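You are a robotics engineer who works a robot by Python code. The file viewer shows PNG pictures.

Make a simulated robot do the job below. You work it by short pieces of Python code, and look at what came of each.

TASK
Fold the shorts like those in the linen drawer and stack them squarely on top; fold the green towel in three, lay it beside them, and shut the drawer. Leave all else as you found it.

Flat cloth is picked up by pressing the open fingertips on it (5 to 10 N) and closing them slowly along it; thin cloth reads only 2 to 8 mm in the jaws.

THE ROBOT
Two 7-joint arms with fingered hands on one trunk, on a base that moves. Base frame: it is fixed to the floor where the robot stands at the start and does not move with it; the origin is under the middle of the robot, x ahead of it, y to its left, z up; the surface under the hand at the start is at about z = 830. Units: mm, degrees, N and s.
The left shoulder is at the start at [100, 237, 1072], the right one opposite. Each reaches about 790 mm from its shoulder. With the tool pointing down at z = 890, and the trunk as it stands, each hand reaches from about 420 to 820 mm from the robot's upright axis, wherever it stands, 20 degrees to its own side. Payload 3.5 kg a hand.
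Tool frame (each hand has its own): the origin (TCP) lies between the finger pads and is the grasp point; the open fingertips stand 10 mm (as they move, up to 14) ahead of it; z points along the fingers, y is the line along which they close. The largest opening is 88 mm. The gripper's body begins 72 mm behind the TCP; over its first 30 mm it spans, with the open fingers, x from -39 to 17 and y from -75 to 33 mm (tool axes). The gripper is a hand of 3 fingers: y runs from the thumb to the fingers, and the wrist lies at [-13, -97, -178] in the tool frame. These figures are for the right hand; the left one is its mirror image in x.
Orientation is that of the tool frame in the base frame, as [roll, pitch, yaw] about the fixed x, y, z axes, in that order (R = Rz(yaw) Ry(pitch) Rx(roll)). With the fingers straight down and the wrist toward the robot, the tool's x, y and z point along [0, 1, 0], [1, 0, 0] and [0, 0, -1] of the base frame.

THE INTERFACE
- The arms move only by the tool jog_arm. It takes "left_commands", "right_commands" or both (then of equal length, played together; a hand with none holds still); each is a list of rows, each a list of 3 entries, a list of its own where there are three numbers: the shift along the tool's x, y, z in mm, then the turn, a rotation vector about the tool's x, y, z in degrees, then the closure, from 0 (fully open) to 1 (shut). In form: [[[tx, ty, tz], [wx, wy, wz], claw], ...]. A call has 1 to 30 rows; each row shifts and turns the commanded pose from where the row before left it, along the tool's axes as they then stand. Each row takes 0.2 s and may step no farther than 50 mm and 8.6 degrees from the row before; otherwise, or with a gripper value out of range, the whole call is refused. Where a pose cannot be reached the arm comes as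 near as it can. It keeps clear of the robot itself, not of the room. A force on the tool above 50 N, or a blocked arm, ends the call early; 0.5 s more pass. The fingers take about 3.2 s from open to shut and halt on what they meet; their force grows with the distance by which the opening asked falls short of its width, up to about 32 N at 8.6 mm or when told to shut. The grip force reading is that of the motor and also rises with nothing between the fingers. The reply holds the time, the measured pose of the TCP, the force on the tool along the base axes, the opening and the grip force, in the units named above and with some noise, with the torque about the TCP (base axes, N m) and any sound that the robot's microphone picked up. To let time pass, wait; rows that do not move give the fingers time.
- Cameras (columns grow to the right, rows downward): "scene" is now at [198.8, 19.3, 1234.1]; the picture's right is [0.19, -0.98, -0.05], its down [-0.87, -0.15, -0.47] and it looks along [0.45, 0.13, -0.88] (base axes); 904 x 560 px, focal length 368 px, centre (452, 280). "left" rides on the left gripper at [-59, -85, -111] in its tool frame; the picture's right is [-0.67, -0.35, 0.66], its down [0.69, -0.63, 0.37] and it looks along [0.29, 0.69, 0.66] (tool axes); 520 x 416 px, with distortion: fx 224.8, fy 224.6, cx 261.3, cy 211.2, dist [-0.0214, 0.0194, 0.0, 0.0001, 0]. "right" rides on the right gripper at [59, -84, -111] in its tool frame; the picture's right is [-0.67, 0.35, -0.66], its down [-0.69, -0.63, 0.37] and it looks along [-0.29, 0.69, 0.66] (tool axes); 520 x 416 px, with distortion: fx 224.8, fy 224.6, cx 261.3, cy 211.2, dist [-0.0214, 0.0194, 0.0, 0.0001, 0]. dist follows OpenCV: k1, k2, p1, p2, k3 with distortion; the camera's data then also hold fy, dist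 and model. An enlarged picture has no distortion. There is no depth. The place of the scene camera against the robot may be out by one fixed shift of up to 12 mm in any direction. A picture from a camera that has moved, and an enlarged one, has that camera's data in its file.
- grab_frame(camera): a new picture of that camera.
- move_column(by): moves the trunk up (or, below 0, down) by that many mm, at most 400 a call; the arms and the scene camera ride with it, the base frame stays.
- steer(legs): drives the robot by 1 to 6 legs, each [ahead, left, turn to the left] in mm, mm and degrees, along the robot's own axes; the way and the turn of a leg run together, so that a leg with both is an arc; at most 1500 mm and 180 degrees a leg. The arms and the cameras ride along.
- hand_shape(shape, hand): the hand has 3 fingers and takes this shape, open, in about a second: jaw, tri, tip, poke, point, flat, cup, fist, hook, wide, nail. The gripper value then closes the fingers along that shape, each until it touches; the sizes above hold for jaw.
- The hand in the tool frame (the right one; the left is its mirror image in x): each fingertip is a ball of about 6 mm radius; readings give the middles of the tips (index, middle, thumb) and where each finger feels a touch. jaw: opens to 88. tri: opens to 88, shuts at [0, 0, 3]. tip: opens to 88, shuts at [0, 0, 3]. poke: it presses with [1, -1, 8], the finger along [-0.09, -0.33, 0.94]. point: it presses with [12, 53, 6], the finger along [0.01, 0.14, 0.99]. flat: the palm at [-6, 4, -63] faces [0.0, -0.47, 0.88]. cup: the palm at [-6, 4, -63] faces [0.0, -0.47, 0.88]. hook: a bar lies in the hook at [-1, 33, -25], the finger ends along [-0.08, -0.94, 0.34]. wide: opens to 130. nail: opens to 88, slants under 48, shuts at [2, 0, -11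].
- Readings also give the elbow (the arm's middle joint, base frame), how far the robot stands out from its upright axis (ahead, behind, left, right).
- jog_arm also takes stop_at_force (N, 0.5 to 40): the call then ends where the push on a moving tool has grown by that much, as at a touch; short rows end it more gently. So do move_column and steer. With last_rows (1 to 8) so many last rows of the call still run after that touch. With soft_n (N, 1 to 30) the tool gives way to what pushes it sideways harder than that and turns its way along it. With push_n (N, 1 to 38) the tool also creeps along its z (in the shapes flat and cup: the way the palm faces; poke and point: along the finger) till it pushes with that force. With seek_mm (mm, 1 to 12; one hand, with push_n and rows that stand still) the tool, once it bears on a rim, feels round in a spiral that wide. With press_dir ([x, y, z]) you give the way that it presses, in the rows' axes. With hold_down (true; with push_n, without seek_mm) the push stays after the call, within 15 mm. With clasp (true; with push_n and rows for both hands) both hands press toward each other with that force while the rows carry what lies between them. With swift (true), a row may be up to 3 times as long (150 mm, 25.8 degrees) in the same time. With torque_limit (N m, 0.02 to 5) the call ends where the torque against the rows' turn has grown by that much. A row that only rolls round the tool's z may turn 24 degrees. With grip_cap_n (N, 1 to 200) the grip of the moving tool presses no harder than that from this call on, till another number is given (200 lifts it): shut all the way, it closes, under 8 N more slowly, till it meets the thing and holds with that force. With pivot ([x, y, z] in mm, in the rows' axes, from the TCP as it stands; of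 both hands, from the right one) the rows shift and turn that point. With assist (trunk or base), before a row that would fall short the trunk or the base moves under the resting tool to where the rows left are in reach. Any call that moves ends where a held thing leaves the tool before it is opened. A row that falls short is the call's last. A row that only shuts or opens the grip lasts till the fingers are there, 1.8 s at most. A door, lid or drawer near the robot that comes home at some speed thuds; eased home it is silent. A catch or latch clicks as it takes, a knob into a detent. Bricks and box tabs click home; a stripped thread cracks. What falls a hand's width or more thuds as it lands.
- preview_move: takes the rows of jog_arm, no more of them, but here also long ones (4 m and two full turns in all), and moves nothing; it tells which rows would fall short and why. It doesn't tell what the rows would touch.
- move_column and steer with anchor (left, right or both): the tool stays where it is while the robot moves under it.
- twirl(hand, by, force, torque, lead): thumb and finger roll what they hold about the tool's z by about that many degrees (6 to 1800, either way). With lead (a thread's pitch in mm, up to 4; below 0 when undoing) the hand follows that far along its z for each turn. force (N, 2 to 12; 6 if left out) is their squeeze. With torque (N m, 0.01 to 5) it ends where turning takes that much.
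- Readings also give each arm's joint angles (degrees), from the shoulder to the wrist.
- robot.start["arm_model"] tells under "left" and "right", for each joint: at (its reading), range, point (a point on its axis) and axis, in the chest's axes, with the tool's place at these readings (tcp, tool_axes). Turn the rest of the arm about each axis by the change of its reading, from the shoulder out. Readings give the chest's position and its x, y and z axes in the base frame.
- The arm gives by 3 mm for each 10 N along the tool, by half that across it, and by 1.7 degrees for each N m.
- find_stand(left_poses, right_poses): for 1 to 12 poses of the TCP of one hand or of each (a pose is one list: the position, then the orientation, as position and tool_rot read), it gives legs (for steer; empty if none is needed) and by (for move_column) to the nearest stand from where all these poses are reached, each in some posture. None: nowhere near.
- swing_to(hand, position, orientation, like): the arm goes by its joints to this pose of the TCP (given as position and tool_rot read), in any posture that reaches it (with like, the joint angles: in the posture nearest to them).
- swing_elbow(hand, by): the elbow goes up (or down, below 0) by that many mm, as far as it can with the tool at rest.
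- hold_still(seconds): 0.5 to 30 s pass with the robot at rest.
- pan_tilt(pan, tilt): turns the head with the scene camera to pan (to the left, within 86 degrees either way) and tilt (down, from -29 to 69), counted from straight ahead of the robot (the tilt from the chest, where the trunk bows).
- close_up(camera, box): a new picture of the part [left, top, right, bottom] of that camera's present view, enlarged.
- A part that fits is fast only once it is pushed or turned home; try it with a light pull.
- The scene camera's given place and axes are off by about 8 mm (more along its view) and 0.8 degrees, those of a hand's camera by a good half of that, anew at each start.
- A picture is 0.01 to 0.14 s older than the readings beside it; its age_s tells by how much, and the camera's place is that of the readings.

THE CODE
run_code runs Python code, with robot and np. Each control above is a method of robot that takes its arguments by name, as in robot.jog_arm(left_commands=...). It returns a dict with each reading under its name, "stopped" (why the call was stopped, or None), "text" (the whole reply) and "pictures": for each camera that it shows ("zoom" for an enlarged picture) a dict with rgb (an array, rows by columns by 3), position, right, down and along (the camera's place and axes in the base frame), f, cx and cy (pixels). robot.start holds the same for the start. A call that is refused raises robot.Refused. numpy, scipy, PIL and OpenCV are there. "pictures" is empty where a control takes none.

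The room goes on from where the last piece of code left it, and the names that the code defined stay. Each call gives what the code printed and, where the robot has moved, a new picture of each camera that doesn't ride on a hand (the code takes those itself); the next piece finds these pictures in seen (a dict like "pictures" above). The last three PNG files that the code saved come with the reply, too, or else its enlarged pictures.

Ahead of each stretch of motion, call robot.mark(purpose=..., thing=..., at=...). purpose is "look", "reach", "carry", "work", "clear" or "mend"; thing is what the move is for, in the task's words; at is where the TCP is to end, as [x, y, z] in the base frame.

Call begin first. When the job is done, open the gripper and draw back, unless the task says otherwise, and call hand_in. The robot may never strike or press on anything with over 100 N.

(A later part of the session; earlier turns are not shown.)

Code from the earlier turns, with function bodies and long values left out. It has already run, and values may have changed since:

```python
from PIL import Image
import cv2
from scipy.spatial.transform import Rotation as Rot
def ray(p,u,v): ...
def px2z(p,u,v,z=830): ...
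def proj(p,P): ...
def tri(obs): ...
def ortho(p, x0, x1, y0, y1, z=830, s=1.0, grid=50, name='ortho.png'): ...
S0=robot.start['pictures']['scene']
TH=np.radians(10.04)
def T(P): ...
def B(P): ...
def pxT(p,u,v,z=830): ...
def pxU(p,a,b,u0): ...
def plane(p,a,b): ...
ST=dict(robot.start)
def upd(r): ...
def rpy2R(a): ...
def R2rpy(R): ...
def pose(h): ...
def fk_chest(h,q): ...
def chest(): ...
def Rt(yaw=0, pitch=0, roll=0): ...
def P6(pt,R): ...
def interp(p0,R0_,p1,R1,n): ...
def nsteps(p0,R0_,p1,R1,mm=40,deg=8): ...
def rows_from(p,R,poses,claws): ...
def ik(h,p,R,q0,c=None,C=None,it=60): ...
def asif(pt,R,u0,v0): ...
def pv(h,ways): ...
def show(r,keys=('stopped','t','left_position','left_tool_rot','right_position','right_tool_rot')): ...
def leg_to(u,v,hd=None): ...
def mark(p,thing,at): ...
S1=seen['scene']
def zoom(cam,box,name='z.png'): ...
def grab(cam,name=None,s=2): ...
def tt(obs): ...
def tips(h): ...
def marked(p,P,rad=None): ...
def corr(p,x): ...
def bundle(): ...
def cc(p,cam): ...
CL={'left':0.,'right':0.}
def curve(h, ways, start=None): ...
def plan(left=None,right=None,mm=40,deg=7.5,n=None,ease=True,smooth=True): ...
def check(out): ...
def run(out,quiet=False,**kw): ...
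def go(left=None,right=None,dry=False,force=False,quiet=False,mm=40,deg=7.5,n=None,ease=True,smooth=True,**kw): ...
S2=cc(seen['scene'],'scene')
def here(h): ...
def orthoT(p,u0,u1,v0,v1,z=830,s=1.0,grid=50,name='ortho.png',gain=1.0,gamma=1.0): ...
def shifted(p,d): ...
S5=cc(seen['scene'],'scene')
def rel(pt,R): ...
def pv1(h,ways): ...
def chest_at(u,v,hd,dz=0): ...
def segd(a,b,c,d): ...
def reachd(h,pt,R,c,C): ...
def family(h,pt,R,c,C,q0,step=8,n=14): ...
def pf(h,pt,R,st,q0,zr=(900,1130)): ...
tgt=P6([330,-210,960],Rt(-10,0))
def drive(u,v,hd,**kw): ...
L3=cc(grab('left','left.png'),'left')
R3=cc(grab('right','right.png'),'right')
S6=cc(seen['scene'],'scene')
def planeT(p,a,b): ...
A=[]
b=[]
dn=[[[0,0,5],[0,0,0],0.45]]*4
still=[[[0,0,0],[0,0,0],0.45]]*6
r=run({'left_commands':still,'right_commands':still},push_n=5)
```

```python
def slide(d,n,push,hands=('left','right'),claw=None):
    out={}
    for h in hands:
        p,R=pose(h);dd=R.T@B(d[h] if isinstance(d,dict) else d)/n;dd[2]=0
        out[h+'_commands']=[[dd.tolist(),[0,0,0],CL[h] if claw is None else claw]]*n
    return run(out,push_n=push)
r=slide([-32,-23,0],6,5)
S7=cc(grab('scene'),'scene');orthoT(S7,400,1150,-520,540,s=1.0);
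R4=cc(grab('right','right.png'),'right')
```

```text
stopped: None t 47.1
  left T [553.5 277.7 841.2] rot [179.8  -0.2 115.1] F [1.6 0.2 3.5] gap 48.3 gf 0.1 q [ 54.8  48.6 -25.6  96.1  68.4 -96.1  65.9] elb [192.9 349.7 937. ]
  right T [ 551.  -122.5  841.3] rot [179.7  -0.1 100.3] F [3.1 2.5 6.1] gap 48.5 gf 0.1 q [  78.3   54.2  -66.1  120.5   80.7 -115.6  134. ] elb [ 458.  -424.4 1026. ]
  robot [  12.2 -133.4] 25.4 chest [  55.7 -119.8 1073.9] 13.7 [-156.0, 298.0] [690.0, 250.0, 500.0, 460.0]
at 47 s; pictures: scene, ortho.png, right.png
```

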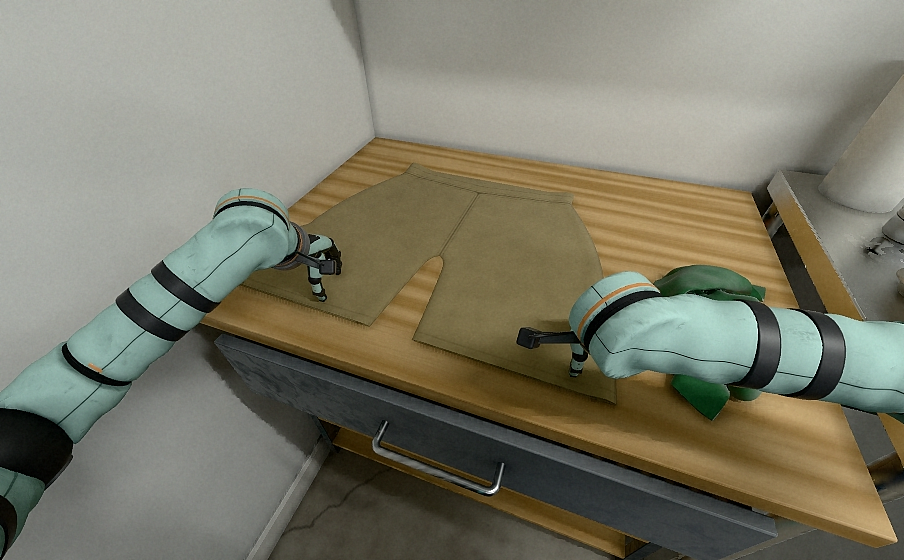

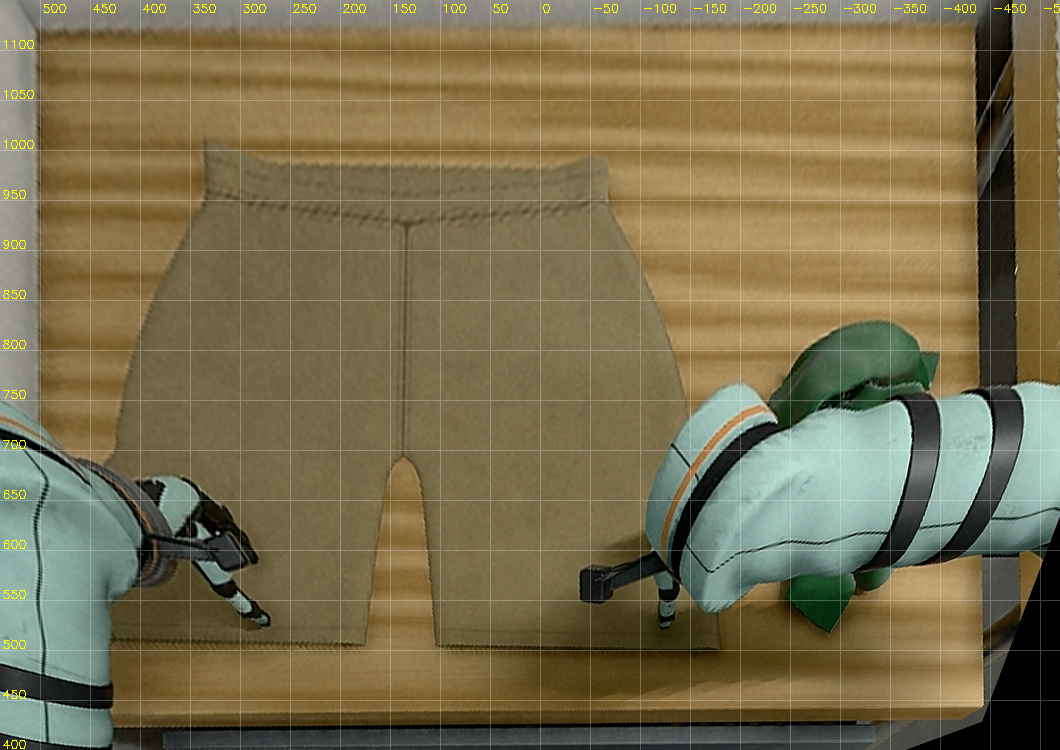

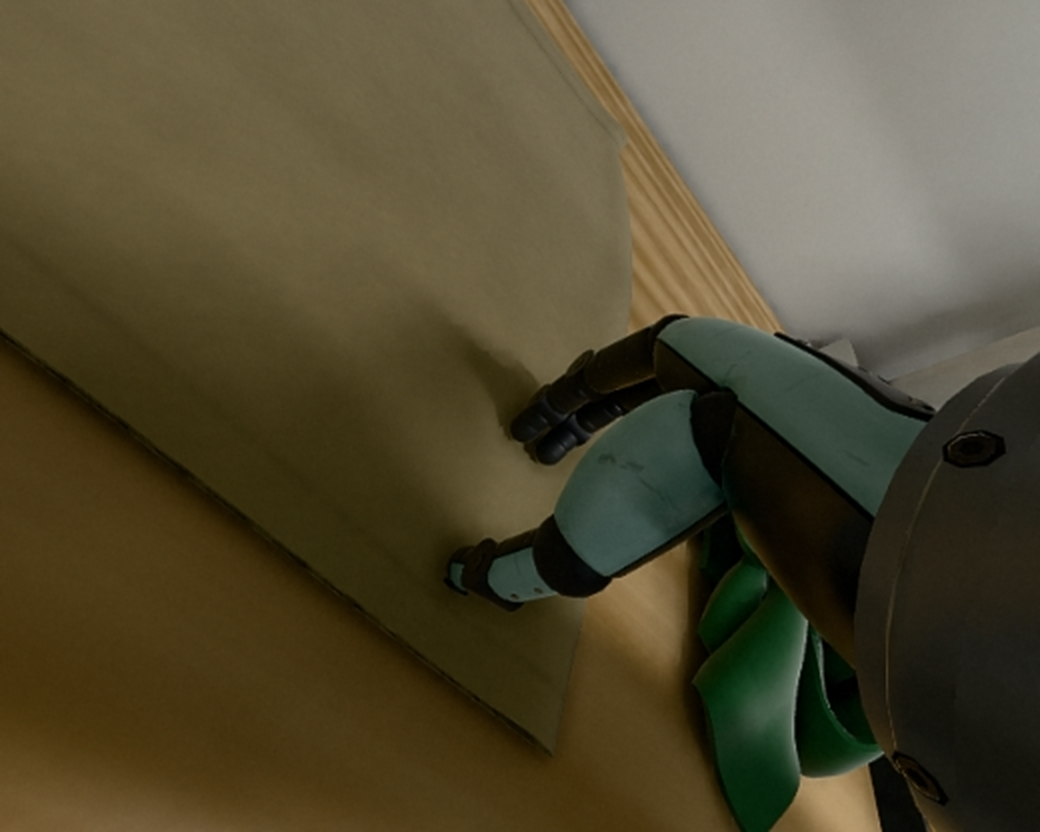

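```python
r=slide([-49,-33,0],8,5)
mark('clear','shorts',[510,-150,930])
pl,pr=here('left'),here('right')
go(left=[(pl+[0,0,20],None,0.45),([545,215,930],Rt(30),0.45)],right=[(pr+[0,0,20],None,0.45),([540,-260,980],Rt(10),0.45)],mm=25)
S8=cc(grab('scene'),'scene');orthoT(S8,400,1150,-520,540,s=1.0);
```

```text
stopped: None t 49.2
  left T [504.6 244.1 841. ] rot [179.7  -0.2 115.2] F [3.3 1.1 5. ] gap 32.1 gf 0.6 q [  49.4   51.5  -25.9  110.8   70.4 -103.1   77.6] elb [165.4 360.7 929. ]
  right T [ 501.8 -155.4  841.2] rot [179.8  -0.1 100.3] F [2.9 3.1 8.3] gap 48.5 gf 0.0 q [  76.9   60.1  -68.1  133.6   83.6 -120.5  144. ] elb [ 447.7 -454.  1034. ]
  robot [  12.2 -133.4] 25.4 chest [  55.1 -120.  1074. ] 13.6 [-156.0, 298.0] [630.0, 250.0, 510.0, 490.0]
stopped: None t 52.1
  left T [545.9 213.9 928.1] rot [-179.8    0.2  129.8] F [-0.4  1.3  0.3] gap 47.0 gf 0.0 q [  70.2   47.7  -33.6  103.2   84.5 -126.1  106.1] elb [243.3 335.7 990. ]
  right T [ 539.3 -260.4  977.2] rot [-179.8    0.   109.8] F [-1.  -0.8 -0.6] gap 48.9 gf 0.1 q [ 76.1  91.6 -44.4 133.8 101.3 -97.2 100.4] elb [ 361.3 -563.6 1130. ]
  robot [  12.2 -133.4] 25.4 chest [  56.1 -120.8 1073.9] 13.7 [-156.0, 298.0] [660.0, 250.0, 460.0, 570.0]
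at 52 s; pictures: scene, ortho.png
```

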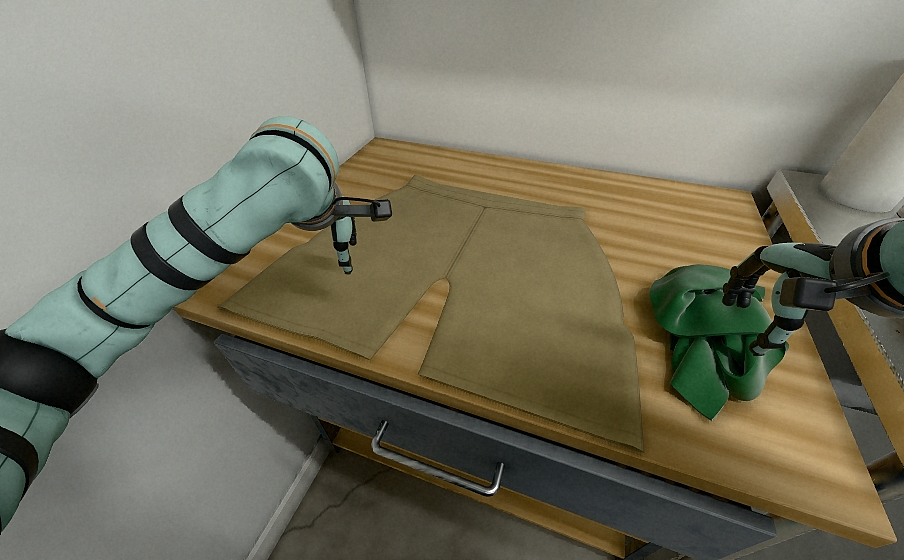

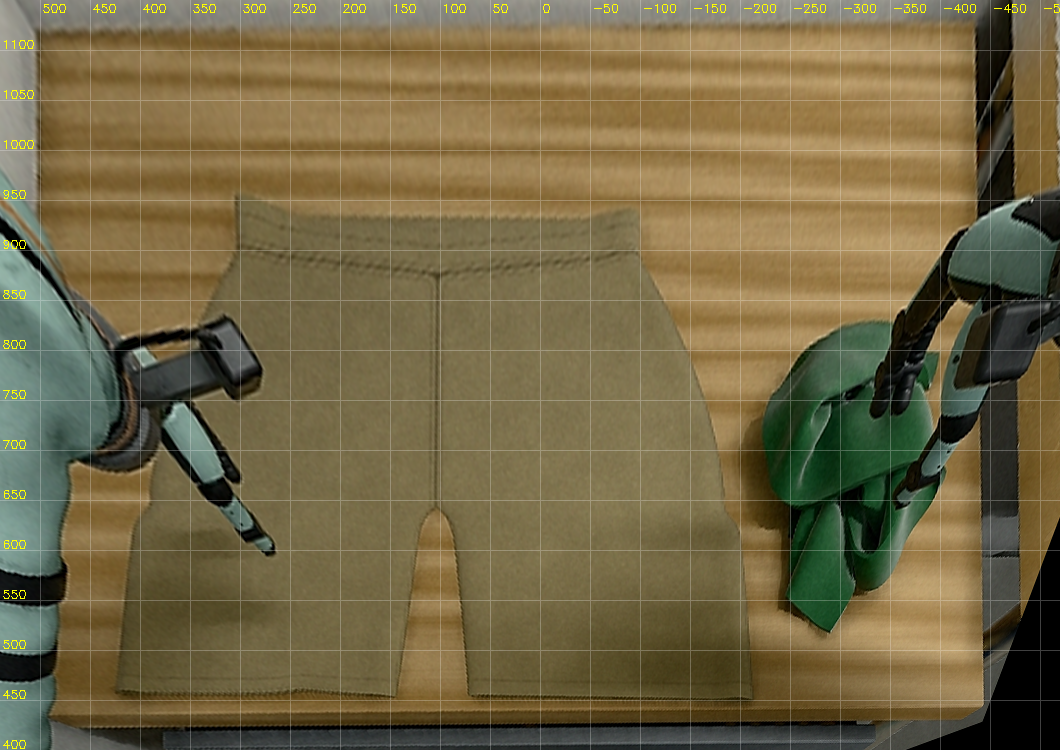

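```python
VC=103.
def foldpose(s,hand):
    R0_,u,ze,yaw1,pm,pe=(279,495,846,70,50,18) if hand=='left' else (156,905,846,75,35,28)
    Rend=R0_-8
    a=np.pi*s;pn=1.25
    k=(abs(np.cos(a))**pn+abs(np.sin(a))**pn)**(-1/pn)
    y=k*np.cos(a)*(R0_ if s<.5 else Rend);z=k*np.sin(a)*R0_*0.94
    yaw=np.interp(s,[0,1],[86,yaw1]);pit=np.interp(s,[0,0.1,0.45,0.6,1],[0,5,pm,pm,pe])
    return np.array([u,VC+y,np.interp(s,[0,1],[841,ze])+z]),Rt(yaw,pit)
def elbow_guess(sh,w,side):
    d=np.linalg.norm(w-sh);l1,l2=305,290;a=(l1*l1-l2*l2+d*d)/(2*d);hh=np.sqrt(max(l1*l1-a*a,0));e=(w-sh)/d
    o=np.cross([0,0,1],e)*side;o/=np.linalg.norm(o);o=o*0.95+np.array([0,0,-0.3]);o-=e*(o@e);o/=np.linalg.norm(o)
    return sh+a*e+hh*o
def margin(st,PL,PR,full=False):
    c,C=chest_at(*st);o={}
    for h,(pt,R),sg in(('left',PL,1),('right',PR,-1)):
        w=B(pt)+R@np.array([13*sg,-97,-178.]);sh=c+C@np.array([53,236*sg,12.]);o[h]=(sh,elbow_guess(sh,w,sg),w,B(pt))
    l,r=o['left'],o['right'];dl=np.linalg.norm(l[0]-l[2]);dr=np.linalg.norm(r[0]-r[2])
    dd=min(segd(l[i],l[i+1],r[j],r[j+1]) for i in(1,2) for j in(0,1,2))
    ch=min(segd(l[i],l[i+1],c+C@[0,-150,-60],c+C@[0,150,-60]) for i in(1,2))
    hd=min(segd(l[i],l[i+1],c+C@[30,0,150],c+C@[30,0,220]) for i in(1,2))
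    m=dict(l=585-dl,r=585-dr,lmin=dl-310,rmin=dr-310,arms=dd-130,chest=ch-200,head=hd-190,wall=405-T(l[1])[1])
    return m if full else min(m.values())
SS=np.linspace(0,1,11);PP=[(foldpose(s,'left'),foldpose(s,'right')) for s in SS]
res=[]
for u in(120,160,200):
  for v in range(-560,1,40):
    for hd in(20,30,40,50,60,70):
        res.append(((u,v,hd),np.array([margin((u,v,hd),*p) for p in PP])))
for i0,i1 in((0,3),(0,5),(0,6),(0,7),(0,8),(4,8),(5,10),(6,10),(7,10),(8,10),(10,10),(0,10)):
    res.sort(key=lambda x:-x[1][i0:i1+1].min())
    print(i0,i1,[(r[0],int(r[1][i0:i1+1].min())) for r in res[:4]])
```

```text
0 3 [((200, -120, 70), 46), ((200, -160, 70), 34), ((200, -120, 60), 31), ((200, -80, 60), 28)]
0 5 [((200, -160, 60), -4), ((200, -200, 70), -8), ((200, -120, 50), -11), ((200, -240, 70), -13)]
0 6 [((200, -280, 70), -39), ((200, -240, 60), -43), ((200, -120, 40), -49), ((200, -160, 50), -50)]
0 7 [((200, -240, 60), -65), ((200, -200, 50), -66), ((200, -160, 40), -66), ((200, -320, 70), -67)]
0 8 [((200, -320, 70), -68), ((200, -280, 60), -74), ((200, -240, 50), -81), ((160, -200, 50), -92)]
4 8 [((200, -400, 70), -3), ((200, -440, 70), -3), ((200, -400, 60), -7), ((160, -400, 70), -8)]
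5 10 [((200, -480, 70), 6), ((200, -440, 60), 2), ((160, -440, 70), 0), ((160, -400, 60), -7)]
6 10 [((200, -480, 70), 14), ((200, -520, 70), 8), ((200, -440, 60), 4), ((200, -480, 60), 4)]
7 10 [((200, -520, 70), 28), ((200, -480, 60), 24), ((160, -480, 70), 20), ((160, -440, 60), 16)]
8 10 [((200, -520, 70), 43), ((200, -480, 60), 38), ((160, -480, 70), 32), ((160, -440, 60), 24)]
10 10 [((200, -520, 70), 52), ((200, -560, 70), 39), ((200, -480, 60), 38), ((200, -520, 60), 35)]
0 10 [((200, -200, 40), -93), ((200, -120, 30), -95), ((160, -200, 50), -95), ((160, -320, 70), -96)]
at 52 s; pictures: none, as the robot has not moved
```

```python
U1,U2=508,895
def foldpt(s,hand):
    R0_,u=(278,U1) if hand=='left' else (158,U2)
    a=np.pi*s;pn=1.25
    k=(abs(np.cos(a))**pn+abs(np.sin(a))**pn)**(-1/pn)
    return np.array([u,VC+k*np.cos(a)*(R0_ if s<.5 else R0_-8),np.interp(s,[0,1],[841,846])+k*np.sin(a)*R0_*0.93])
def best_or(st,s):
    b=(-1e9,)
    if s==0: opts=[(85,0,80,0)]
    elif s==1: opts=[(y1,p1,y2,30) for y1 in(60,75) for p1 in(5,18) for y2 in(60,75)]
    else: opts=[(y1,p1,y2,p2) for y1 in(60,80) for p1 in(0,20,40) for y2 in(58,) for p2 in(25,45)]
    for y1,p1,y2,p2 in opts:
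        m=margin(st,(foldpt(s,'left'),Rt(y1,p1)),(foldpt(s,'right'),Rt(y2,p2)))
        if m>b[0]: b=(int(m),y1,p1,y2,p2)
    return b
for st in((180,-120,55),(180,-160,60),(190,-180,60),(190,-200,65),(170,-300,58),(170,-380,55),(170,-420,58),(170,-460,60),(180,-480,62)):
    print(st,[best_or(st,s)[0] for s in(0,.2,.4,.5,.6,.7,.8,1)],best_or(st,.5),best_or(st,1))
print(margin((190,-180,60),(foldpt(.5,'left'),Rt(60,20)),(foldpt(.5,'right'),Rt(58,45)),True))
print(margin((170,-420,58),(foldpt(.5,'left'),Rt(60,20)),(foldpt(.5,'right'),Rt(58,45)),True))
```

```text
(180, -120, 55) [14, 101, 51, 9, -4, -12, -63, -118] (9, 80, 0, 58, 45) (-118, 60, 5, 60, 30)
(180, -160, 60) [6, 130, 67, 21, 2, -1, -55, -113] (21, 80, 0, 58, 45) (-113, 75, 5, 60, 30)
(190, -180, 60) [2, 135, 74, 25, 6, 0, -46, -107] (25, 80, 0, 58, 45) (-107, 75, 5, 60, 30)
(190, -200, 65) [4, 127, 79, 29, 7, 0, -49, -112] (29, 80, 0, 58, 45) (-112, 75, 5, 60, 30)
(170, -300, 58) [-101, 43, 91, 99, 68, 51, 46, -36] (99, 60, 0, 58, 45) (-36, 75, 5, 60, 30)
(170, -380, 55) [-173, -26, 26, 58, 84, 95, 80, 26] (58, 80, 40, 58, 45) (26, 75, 5, 75, 30)
(170, -420, 58) [-193, -45, 8, 41, 68, 85, 97, 49] (41, 80, 40, 58, 45) (49, 75, 5, 75, 30)
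(170, -460, 60) [-218, -69, -14, 19, 47, 66, 79, 77] (19, 80, 40, 58, 45) (77, 75, 5, 60, 30)
(180, -480, 62) [-220, -72, -16, 18, 47, 66, 80, 85] (18, 80, 40, 58, 45) (85, 60, 5, 60, 30)
{'l': np.float64(164.95077823053953), 'r': np.float64(200.34597412349075), 'lmin': np.float64(110.04922176946047), 'rmin': np.float64(74.65402587650925), 'arms': np.float64(119.63062852196484), 'chest': np.float64(111.05039752598464), 'head': np.float64(-14.21712602194026), 'wall': np.float64(206.22355484302065)}
{'l': np.float64(117.63103679476308), 'r': np.float64(41.5452293743748), 'lmin': np.float64(157.36896320523692), 'rmin': np.float64(233.4547706256252), 'arms': np.float64(215.65557544884956), 'chest': np.float64(195.63785549407385), 'head': np.float64(148.63394615376723), 'wall': np.float64(348.69449083485733)}
at 52 s; pictures: none, as the robot has not moved
```

```python
s0=cc(S0,'scene');s1=cc(S1,'scene')
print('right leg foot');tt([(s0,588,358),(s1,588,316),(S5,563,439)])
print('left leg foot');tt([(s0,323,358),(s1,346,280),(S5,303,425)])
print('steel foot');tt([(s0,611,364),(s1,608,324),(S5,586,447)])
print('shelf1 right');tt([(s0,611,333),(s1,607,281),(S5,577,401)])
print('shelf2 right');tt([(s0,591,352),(s1,589,305),(S5,564,428)])
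print('top shelf right');tt([(s1,632,247),(S5,591,366),(S2,632,247)])
for z in(200,300,400): print(z,[px2z(s0,a,b,z)[:2].round().tolist() for a,b in((296,559),(330,482),(370,452),(410,446),(560,478),(603,502),(637,559))])
Image.fromarray(np.vstack([cv2.resize(S0['rgb'][250:390,260:680],None,fx=2.4,fy=2.4),cv2.resize(S1['rgb'][170:340,260:680],None,fx=2.4,fy=2.4)])).save('z.png')
```

```text
right leg foot
[ 544.5 -424.    -2.6] [0.8 3.  2.9]
left leg foot
[528.1 475.7  17.9] [1.8 1.6 0.3]
steel foot
[ 524.3 -495.5   -2.2] [0.6 0.9 0.7]
shelf1 right
[ 533.6 -402.2  281.9] [0.7 2.7 3.3]
shelf2 right
[ 531.9 -399.3  110.6] [1.  1.7 2.7]
top shelf right
[ 564.4 -418.   418.1] [0.8 1.8 1.2]
200 [[-61.0, 374.0], [104.0, 350.0], [189.0, 271.0], [223.0, 173.0], [225.0, -210.0], [195.0, -313.0], [98.0, -388.0]]
300 [[-36.0, 339.0], [113.0, 318.0], [190.0, 246.0], [220.0, 158.0], [222.0, -188.0], [195.0, -282.0], [107.0, -350.0]]
400 [[-12.0, 305.0], [121.0, 285.0], [190.0, 222.0], [218.0, 142.0], [220.0, -167.0], [195.0, -250.0], [116.0, -311.0]]
at 52 s; pictures: z.png
```

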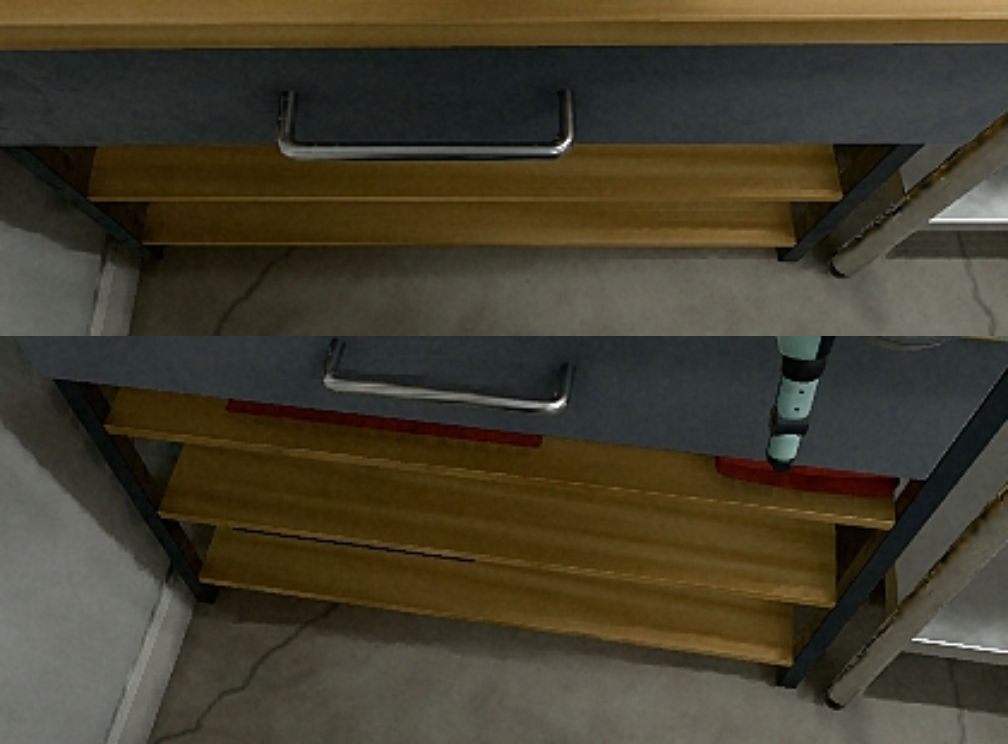

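```python
for y in(250,330,380):
  for z in(500,420,360,310):
    print(y,z,pv1('left',[rel([450,350,850],Rt(0,0)),rel([330,380,650],Rt(0,0)),rel([200,y,560],Rt(0,-15)),rel([110,y,z],Rt(0,-28))])[:150])
```

```text
250 500 every row is in reach
250 420 every row is in reach
250 360 every row is in reach
250 310 every row is in reach
330 500 every row is in reach
330 420 every row is in reach
330 360 every row is in reach
330 310 every row is in reach
380 500 every row is in reach
380 420 every row is in reach
380 360 every row is in reach
380 310 every row is in reach
at 52 s; pictures: scene
```

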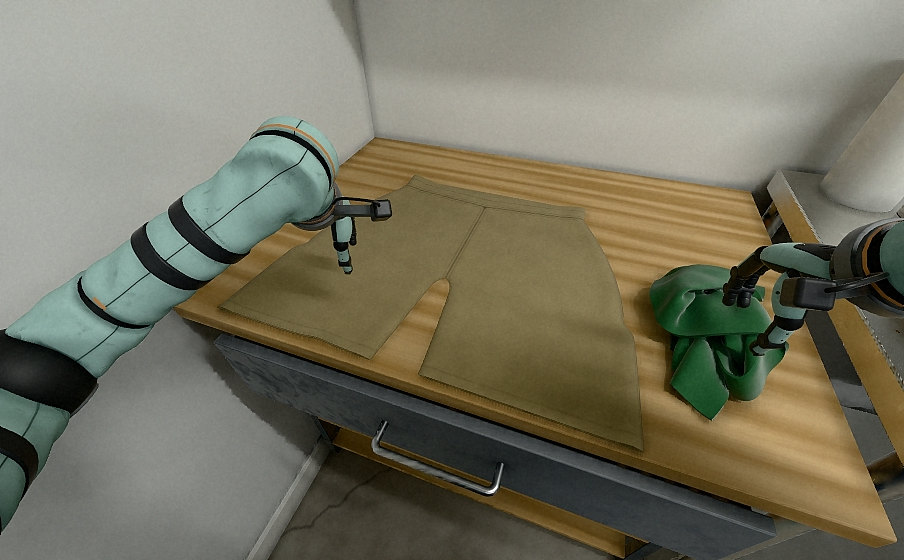

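```python
for x,y in((190,0),(190,120),(130,170)):
  for z in(600,520,440,380,330,295):
    print(x,y,z,pv1('left',[rel([450,350,850],Rt(0,0)),rel([350,300,680],Rt(-45,0)),rel([270,y+60,640],Rt(-90,-5)),rel([x,y,z],Rt(-100,-12))])[:130])
for z in(290,280): print(pv1('left',[rel([450,350,850],Rt(0,0)),rel([330,380,650],Rt(0,0)),rel([200,250,560],Rt(0,-15)),rel([110,240,z],Rt(0,-28))])[:150])
```

```text
190 0 600 left hand would fall short: row 4 (row 4: the arm would meet the robot's body; short by 6.0 mm and 1.0 degrees; no clear posture r
190 0 520 left hand would fall short: row 4 (row 4: the arm would meet the robot's body; short by 51.0 mm and 4.0 degrees; no clear posture 
190 0 440 left hand would fall short: row 4 (row 4: the arm would meet the robot's body; short by 122.0 mm and 7.0 degrees; no clear posture
190 0 380 left hand would fall short: row 4 (row 4: the arm would meet the robot's body; short by 171.0 mm and 7.0 degrees; no clear posture
190 0 330 left hand would fall short: row 4 (row 4: the arm would meet the robot's body; short by 212.0 mm and 8.0 degrees; no clear posture
190 0 295 left hand would fall short: row 4 (row 4: the arm would meet the robot's body; short by 244.0 mm and 9.0 degrees; no clear posture
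190 120 600 left hand would fall short: row 4 (row 4: the arm would meet the robot's body; short by 19.0 mm and 2.0 degrees; the last pose is 
190 120 520 left hand would fall short: row 4 (row 4: the arm would meet the robot's body; short by 5.0 mm and 0.0 degrees; the last pose is i
190 120 440 left hand would fall short: row 4 (row 4: the arm would meet the robot's body; short by 8.0 mm and 0.0 degrees; the last pose is i
190 120 380 left hand would fall short: row 4 (row 4: the arm would meet the robot's body; short by 41.0 mm and 2.0 degrees; no clear posture 
190 120 330 left hand would fall short: row 4 (row 4: the arm would meet the robot's body; short by 55.0 mm and 2.0 degrees; no clear posture 
190 120 295 left hand would fall short: row 4 (row 4: the arm would meet the robot's body; short by 55.0 mm and 2.0 degrees; another posture o
130 170 600 left hand would fall short: row 4 (row 4: the arm would meet the robot's body; short by 62.0 mm and 5.0 degrees; no clear posture 
130 170 520 left hand would fall short: row 4 (row 4: the arm would meet the robot's body; short by 76.0 mm and 5.0 degrees; no clear posture 
130 170 440 left hand would fall short: row 4 (row 4: the arm would meet the robot's body; short by 98.0 mm and 5.0 degrees; no clear posture 
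130 170 380 left hand would fall short: row 4 (row 4: the arm would meet the robot's body; short by 117.0 mm and 4.0 degrees; no clear posture
130 170 330 left hand would fall short: row 4 (row 4: the arm would meet the robot's body; short by 134.0 mm and 4.0 degrees; no clear posture
130 170 295 left hand would fall short: row 4 (row 4: the arm would meet the robot's body; short by 146.0 mm and 5.0 degrees; no clear posture
left hand would fall short: row 4 (row 4: the arm would meet the robot's body; short by 88.0 mm and 4.0 degrees; no clear posture reaches the last pos
left hand would fall short: row 4 (row 4: the arm would meet the robot's body; short by 91.0 mm and 4.0 degrees; no clear posture reaches the last pos
at 52 s; pictures: scene
```

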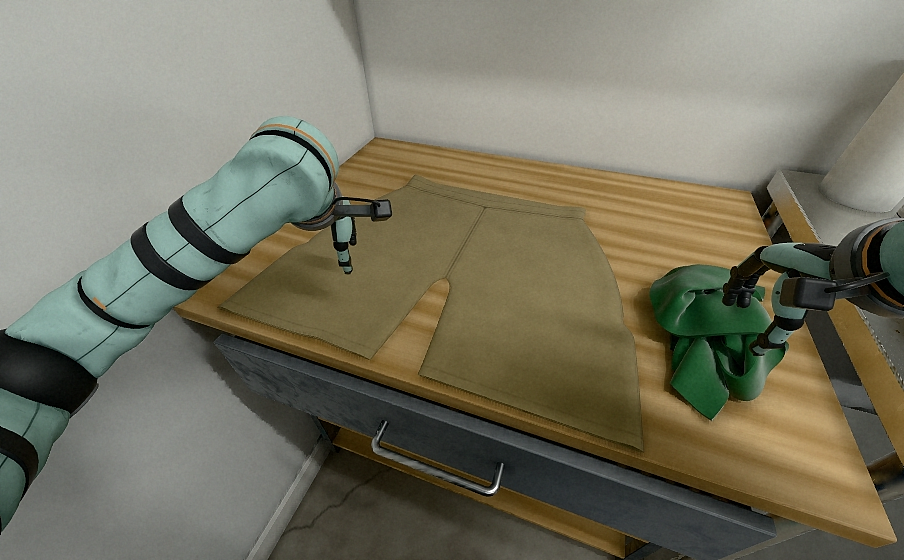

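```python
def asif(pt,R,st):
    # pose (table frame, as if the robot stood at st) -> table-frame pose with the robot as it stands
    x,y,hd=ST['robot x, y, heading'];cur=T([x,y,0]);dh=hd-np.degrees(TH)-st[2]
    Rz=Rot.from_euler('z',dh,degrees=True).as_matrix()
    return Rz@(np.array(pt,float)-[st[0],st[1],0])+cur,Rz@R
def unasif(pt,st):
    x,y,hd=ST['robot x, y, heading'];cur=T([x,y,0]);dh=hd-np.degrees(TH)-st[2]
    return Rot.from_euler('z',-dh,degrees=True).as_matrix()@(np.array(pt,float)-cur)+[st[0],st[1],0]
for st in((155,-100,56),(155,-80,56),(155,-60,56),(155,-80,60),(160,-60,52)):
    m=margin(st,([508,402,841],Rt(85)),([888,285,841],Rt(72)),True);print(st,{k:int(v) for k,v in m.items()})
stA=(155,-80,57)
go(left=[asif([508,380,950],Rt(85),stA),asif([508,402,841],Rt(85),stA)],right=[asif([870,250,950],Rt(72),stA),asif([888,285,841],Rt(72),stA)],dry=True)
print(asif([508,380,950],Rt(85),stA)[0],asif([870,250,950],Rt(72),stA)[0])
```

```text
(155, -100, 56) {'l': 75, 'r': 11, 'lmin': 199, 'rmin': 263, 'arms': 242, 'chest': 169, 'head': 216, 'wall': 55}
(155, -80, 56) {'l': 82, 'r': 22, 'lmin': 192, 'rmin': 252, 'arms': 247, 'chest': 168, 'head': 210, 'wall': 38}
(155, -60, 56) {'l': 89, 'r': 33, 'lmin': 185, 'rmin': 241, 'arms': 250, 'chest': 166, 'head': 203, 'wall': 22}
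(155, -80, 60) {'l': 65, 'r': 34, 'lmin': 209, 'rmin': 240, 'arms': 251, 'chest': 159, 'head': 195, 'wall': 57}
(160, -60, 52) {'l': 111, 'r': 24, 'lmin': 163, 'rmin': 250, 'arms': 248, 'chest': 174, 'head': 213, 'wall': 3}
13 rows: every row is in reach
[581.7 -24.2 950. ] [ 765.8 -361.8  950. ]
at 52 s; pictures: scene
```

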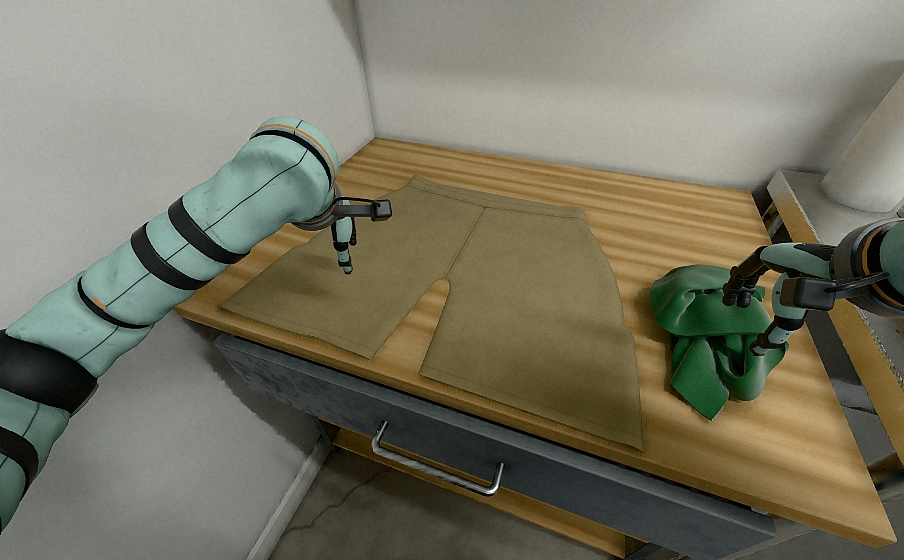

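```python
stA=(155,-85,58)
mark('reach','shorts',[508,400,850])
go(left=[asif([508,365,930],Rt(85),stA)+(0.55,)],right=[asif([865,245,965],Rt(72),stA)+(0.55,)])
print('elbows at the stand',unasif(T(ST['left_elbow']),stA),unasif(T(ST['right_elbow']),stA))
```

```text
stopped: None t 55.0
  left T [576.6 -40.5 929.8] rot [-179.9   -0.3  142.4] F [ 0.1  1.9 -0.7] gap 39.7 gf 0.1 q [ 100.5   15.8  -63.    78.   100.3 -139.2  152.5] elb [ 350.6  150.2 1068. ]
  right T [ 757.7 -371.6  965.3] rot [179.9   0.1 129.5] F [-0.3  1.5 -1.6] gap 39.9 gf 0.0 q [ 71.9  74.8 -36.7  69.7 107.9 -81.2  18.5] elb [ 411.7 -519.7 1074. ]
  robot [  12.2 -133.4] 25.4 chest [  57.1 -122.  1073.6] 13.7 [-156.0, 298.0] [710.0, 250.0, 300.0, 550.0]
elbows at the stand [ 211.8  352.8 1068. ] [ 710.6  -98.6 1074. ]
at 55 s; pictures: scene
```

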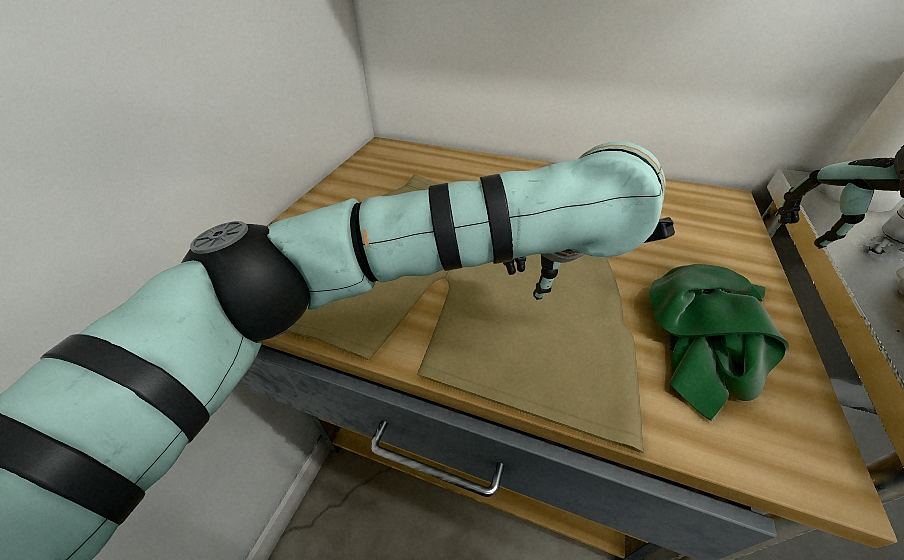

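```python
drive(170,-90,58)
mark('look','shorts',[508,400,930])
r=robot.pan_tilt(pan=-28,tilt=42);upd(r)
S9=cc(grab('scene'),'scene');orthoT(S9,400,1150,-520,540,s=1.0);
```

```text
stopped: None t 57.5
  left T [520.1 357.5 929.8] rot [-179.9   -0.3 -175.1] F [-0.4  1.6  0.4] gap 39.7 gf 0.1 q [ 100.5   15.8  -63.    78.   100.3 -139.2  152.5] elb [ 224.8  346.1 1068. ]
  right T [877.  236.3 965.4] rot [180.    0.  172.1] F [-0.6  1.2 -1.6] gap 39.9 gf 0.1 q [ 71.9  74.8 -36.7  69.6 108.1 -81.3  18.5] elb [ 722.5 -106.6 1074. ]
  robot [162.1 -88.5] 68.3 chest [ 192.6  -53.9 1073.7] 13.7 [-156.0, 299.0] [710.0, 260.0, 300.0, 550.0]
at 59 s; pictures: scene, ortho.png
```

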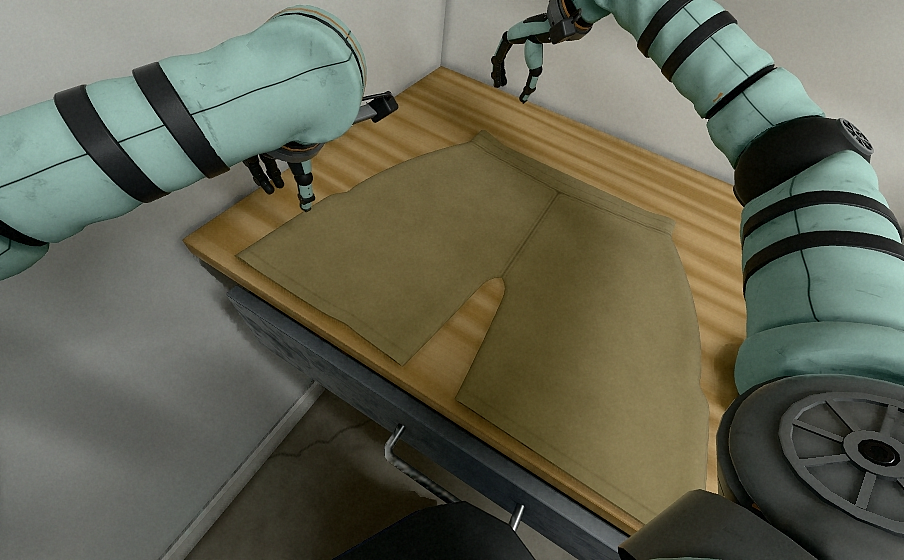

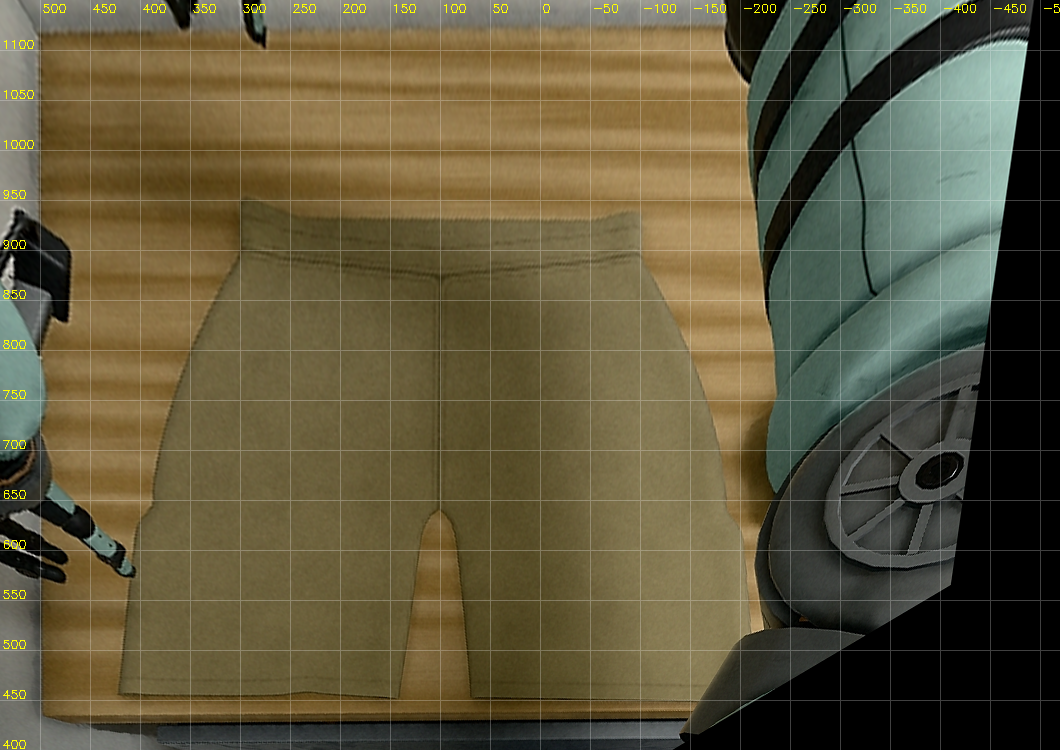

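```python
mark('reach','shorts',[503,400,841])
go(left=[([503,400,862],Rt(86),0.55)],right=[([897,281,865],Rt(80),0.55)],mm=18)
L4=cc(grab('left'),'left');R4=cc(grab('right'),'right')
def below(h,z=831):
    t=tips(h).copy();t[:,2]=z;return t
def handview(name='hands.png',box={'left':[150,130,410,338],'right':[110,130,370,338]},z=831,hs=('left','right')):
    ims=[];out={}
    for h in hs:
        p=cc(zoom(h,box[h],None),h);out[h]=p
        im=marked(p,below(h,z),4)[0] if z else p['rgb']
        ims.append(cv2.resize(np.clip(255*(im/255*1.25)**0.85,0,255).astype(np.uint8),None,fx=1.5,fy=1.5,interpolation=cv2.INTER_CUBIC))
    hh=min(i.shape[0] for i in ims)
    Image.fromarray(np.hstack([i[:hh] for i in ims])).save(name);return out
HV=handview()
a=orthoT(L4,420,620,300,500,z=832,s=3,name=None);b=orthoT(R4,800,1000,200,400,z=834,s=3,name=None)
Image.fromarray(np.hstack([a,b])).save('ortho.png')
```

```text
stopped: None t 61.2
  left T [502.6 399.4 861.8] rot [ 179.9    0.  -174.1] F [1.8 0.2 1.9] gap 39.7 gf 0.1 q [  91.    18.7  -64.1   78.4   85.3 -128.6  143.5] elb [ 198.8  359.9 1021. ]
  right T [897.1 281.4 865.1] rot [-179.8   -0.2 -179.8] F [-1.4 -1.7  1. ] gap 39.9 gf 0.1 q [ 72.1  58.5 -35.5  45.9 105.  -74.3  -7.1] elb [ 705.1  -38.5 1027. ]
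  robot [161.9 -88.6] 68.3 chest [ 192.8  -53.2 1073.6] 13.7 [-156.0, 299.0] [760.0, 260.0, 300.0, 520.0]
at 61 s; pictures: scene, hands.png, ortho.png
```

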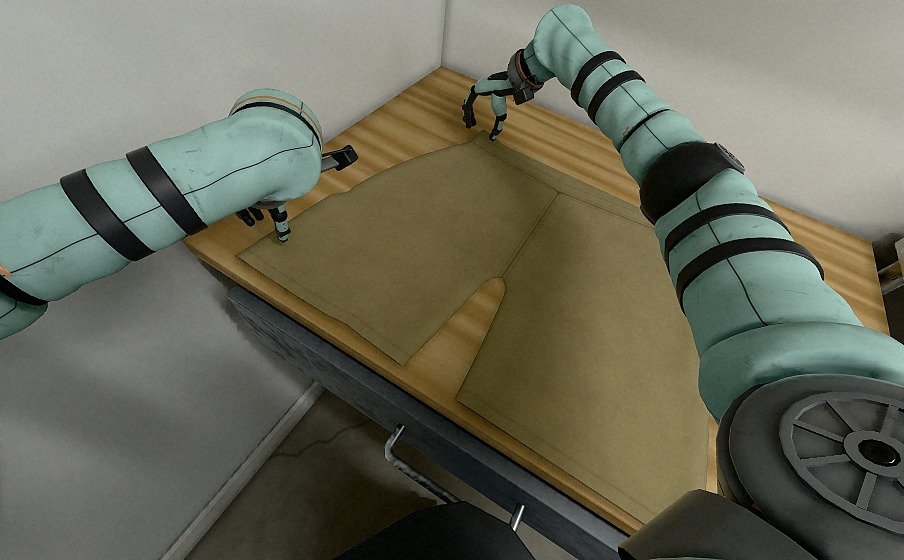

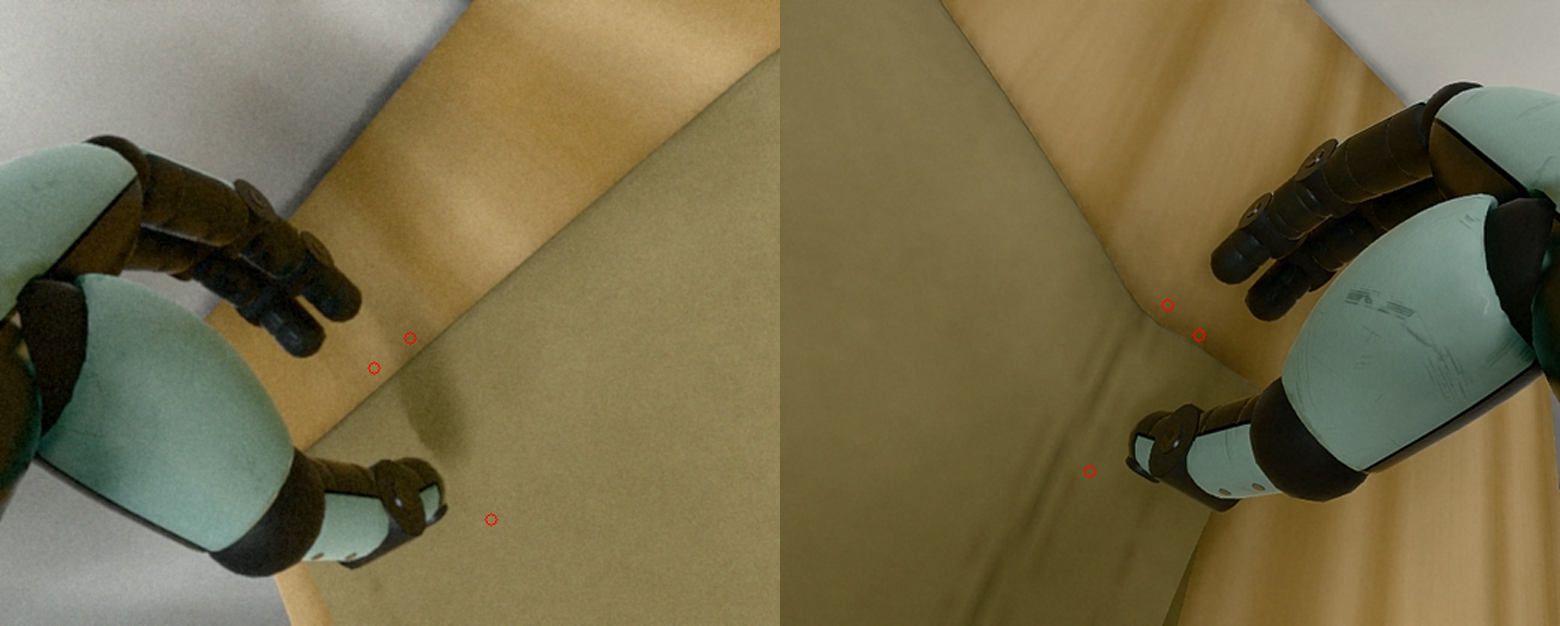

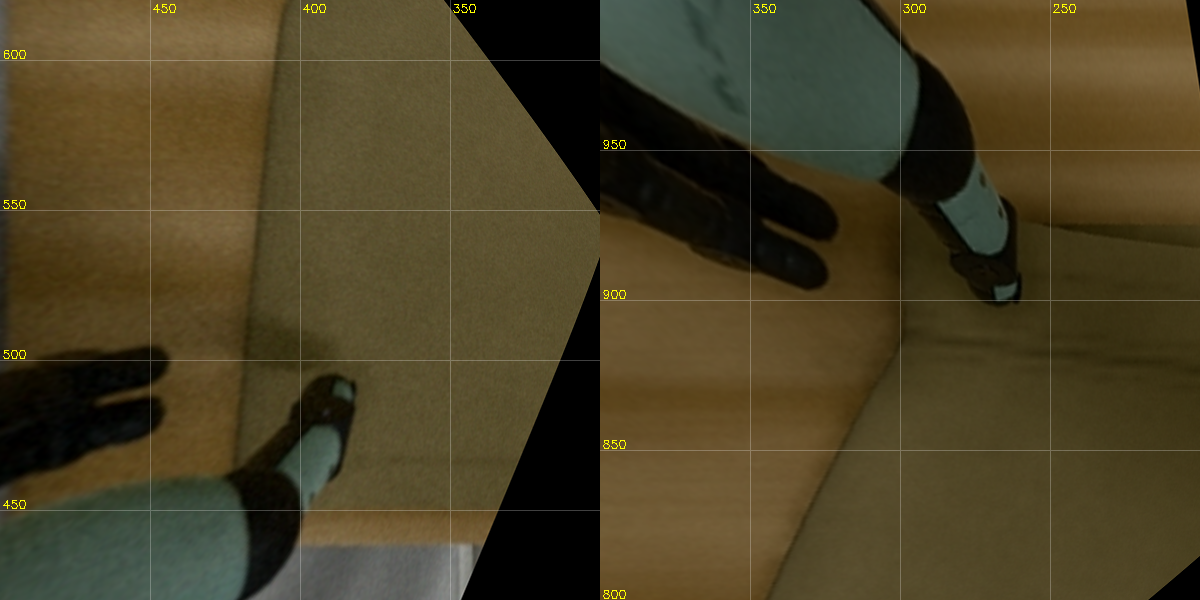

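```python
go(left=[([503,401,844],Rt(86),0.55)],right=[([897,282.5,844],Rt(80),0.55)],mm=8,quiet=True)
def pinch(hands,push=6,n=10,dy=0,settle=4,hold=3,**kw):
    out={}
    for h in hands:
        c0=CL[h];d=dy[h] if isinstance(dy,dict) else dy
        out[h+'_commands']=[[[0,0,0],[0,0,0],c0]]*settle+[[[0,d/n,0],[0,0,0],float(c0+(1-c0)*(i+1)/n)] for i in range(n)]+[[[0,0,0],[0,0,0],1.0]]*hold
    r=run(out,push_n=push,**kw)
    for h in hands: print(h,ST[h+'_fingertips'])
    return r
r=pinch(('left','right'),6,10,-10)
HV=handview(z=None)
```

```text
stopped: stopped in row 16 (left hand): the held thing left the tool; the commanded pose is now the measured one t 66.3
  left T [502.6 391.3 840.5] rot [ 179.7    0.  -173.6] F [ 0.4 -1.3  6.2] gap 0.0 gf 0.1 q [  89.2   17.3  -65.5   77.9   82.8 -127.3  144.5] elb [ 200.9  354.4 1009. ]
  right T [895.4 273.5 840.2] rot [ 179.5    0.1 -179.9] F [-1.5  1.6  1.8] gap 4.2 gf 31.8 q [ 67.8  58.7 -34.5  48.4 103.8 -70.4  -8.5] elb [ 706.1  -49.9 1011. ]
  robot [161.9 -88.7] 68.3 chest [ 191.8  -54.6 1073.7] 13.6 [-156.0, 299.0] [740.0, 260.0, 300.0, 530.0]
  >> left_mean force: [0.55, 0.74, 3.89]
  >> right_mean force: [0.07, 3.29, 8.83]
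left [[-4.7, 5.9, 3.2], [9.4, 5.0, 2.3], [0.9, 0.5, 1.4]]
right [[6.4, 8.9, 3.6], [-7.0, 4.2, 1.1], [3.0, -0.4, -0.4]]
at 67 s; pictures: scene, hands.png
```

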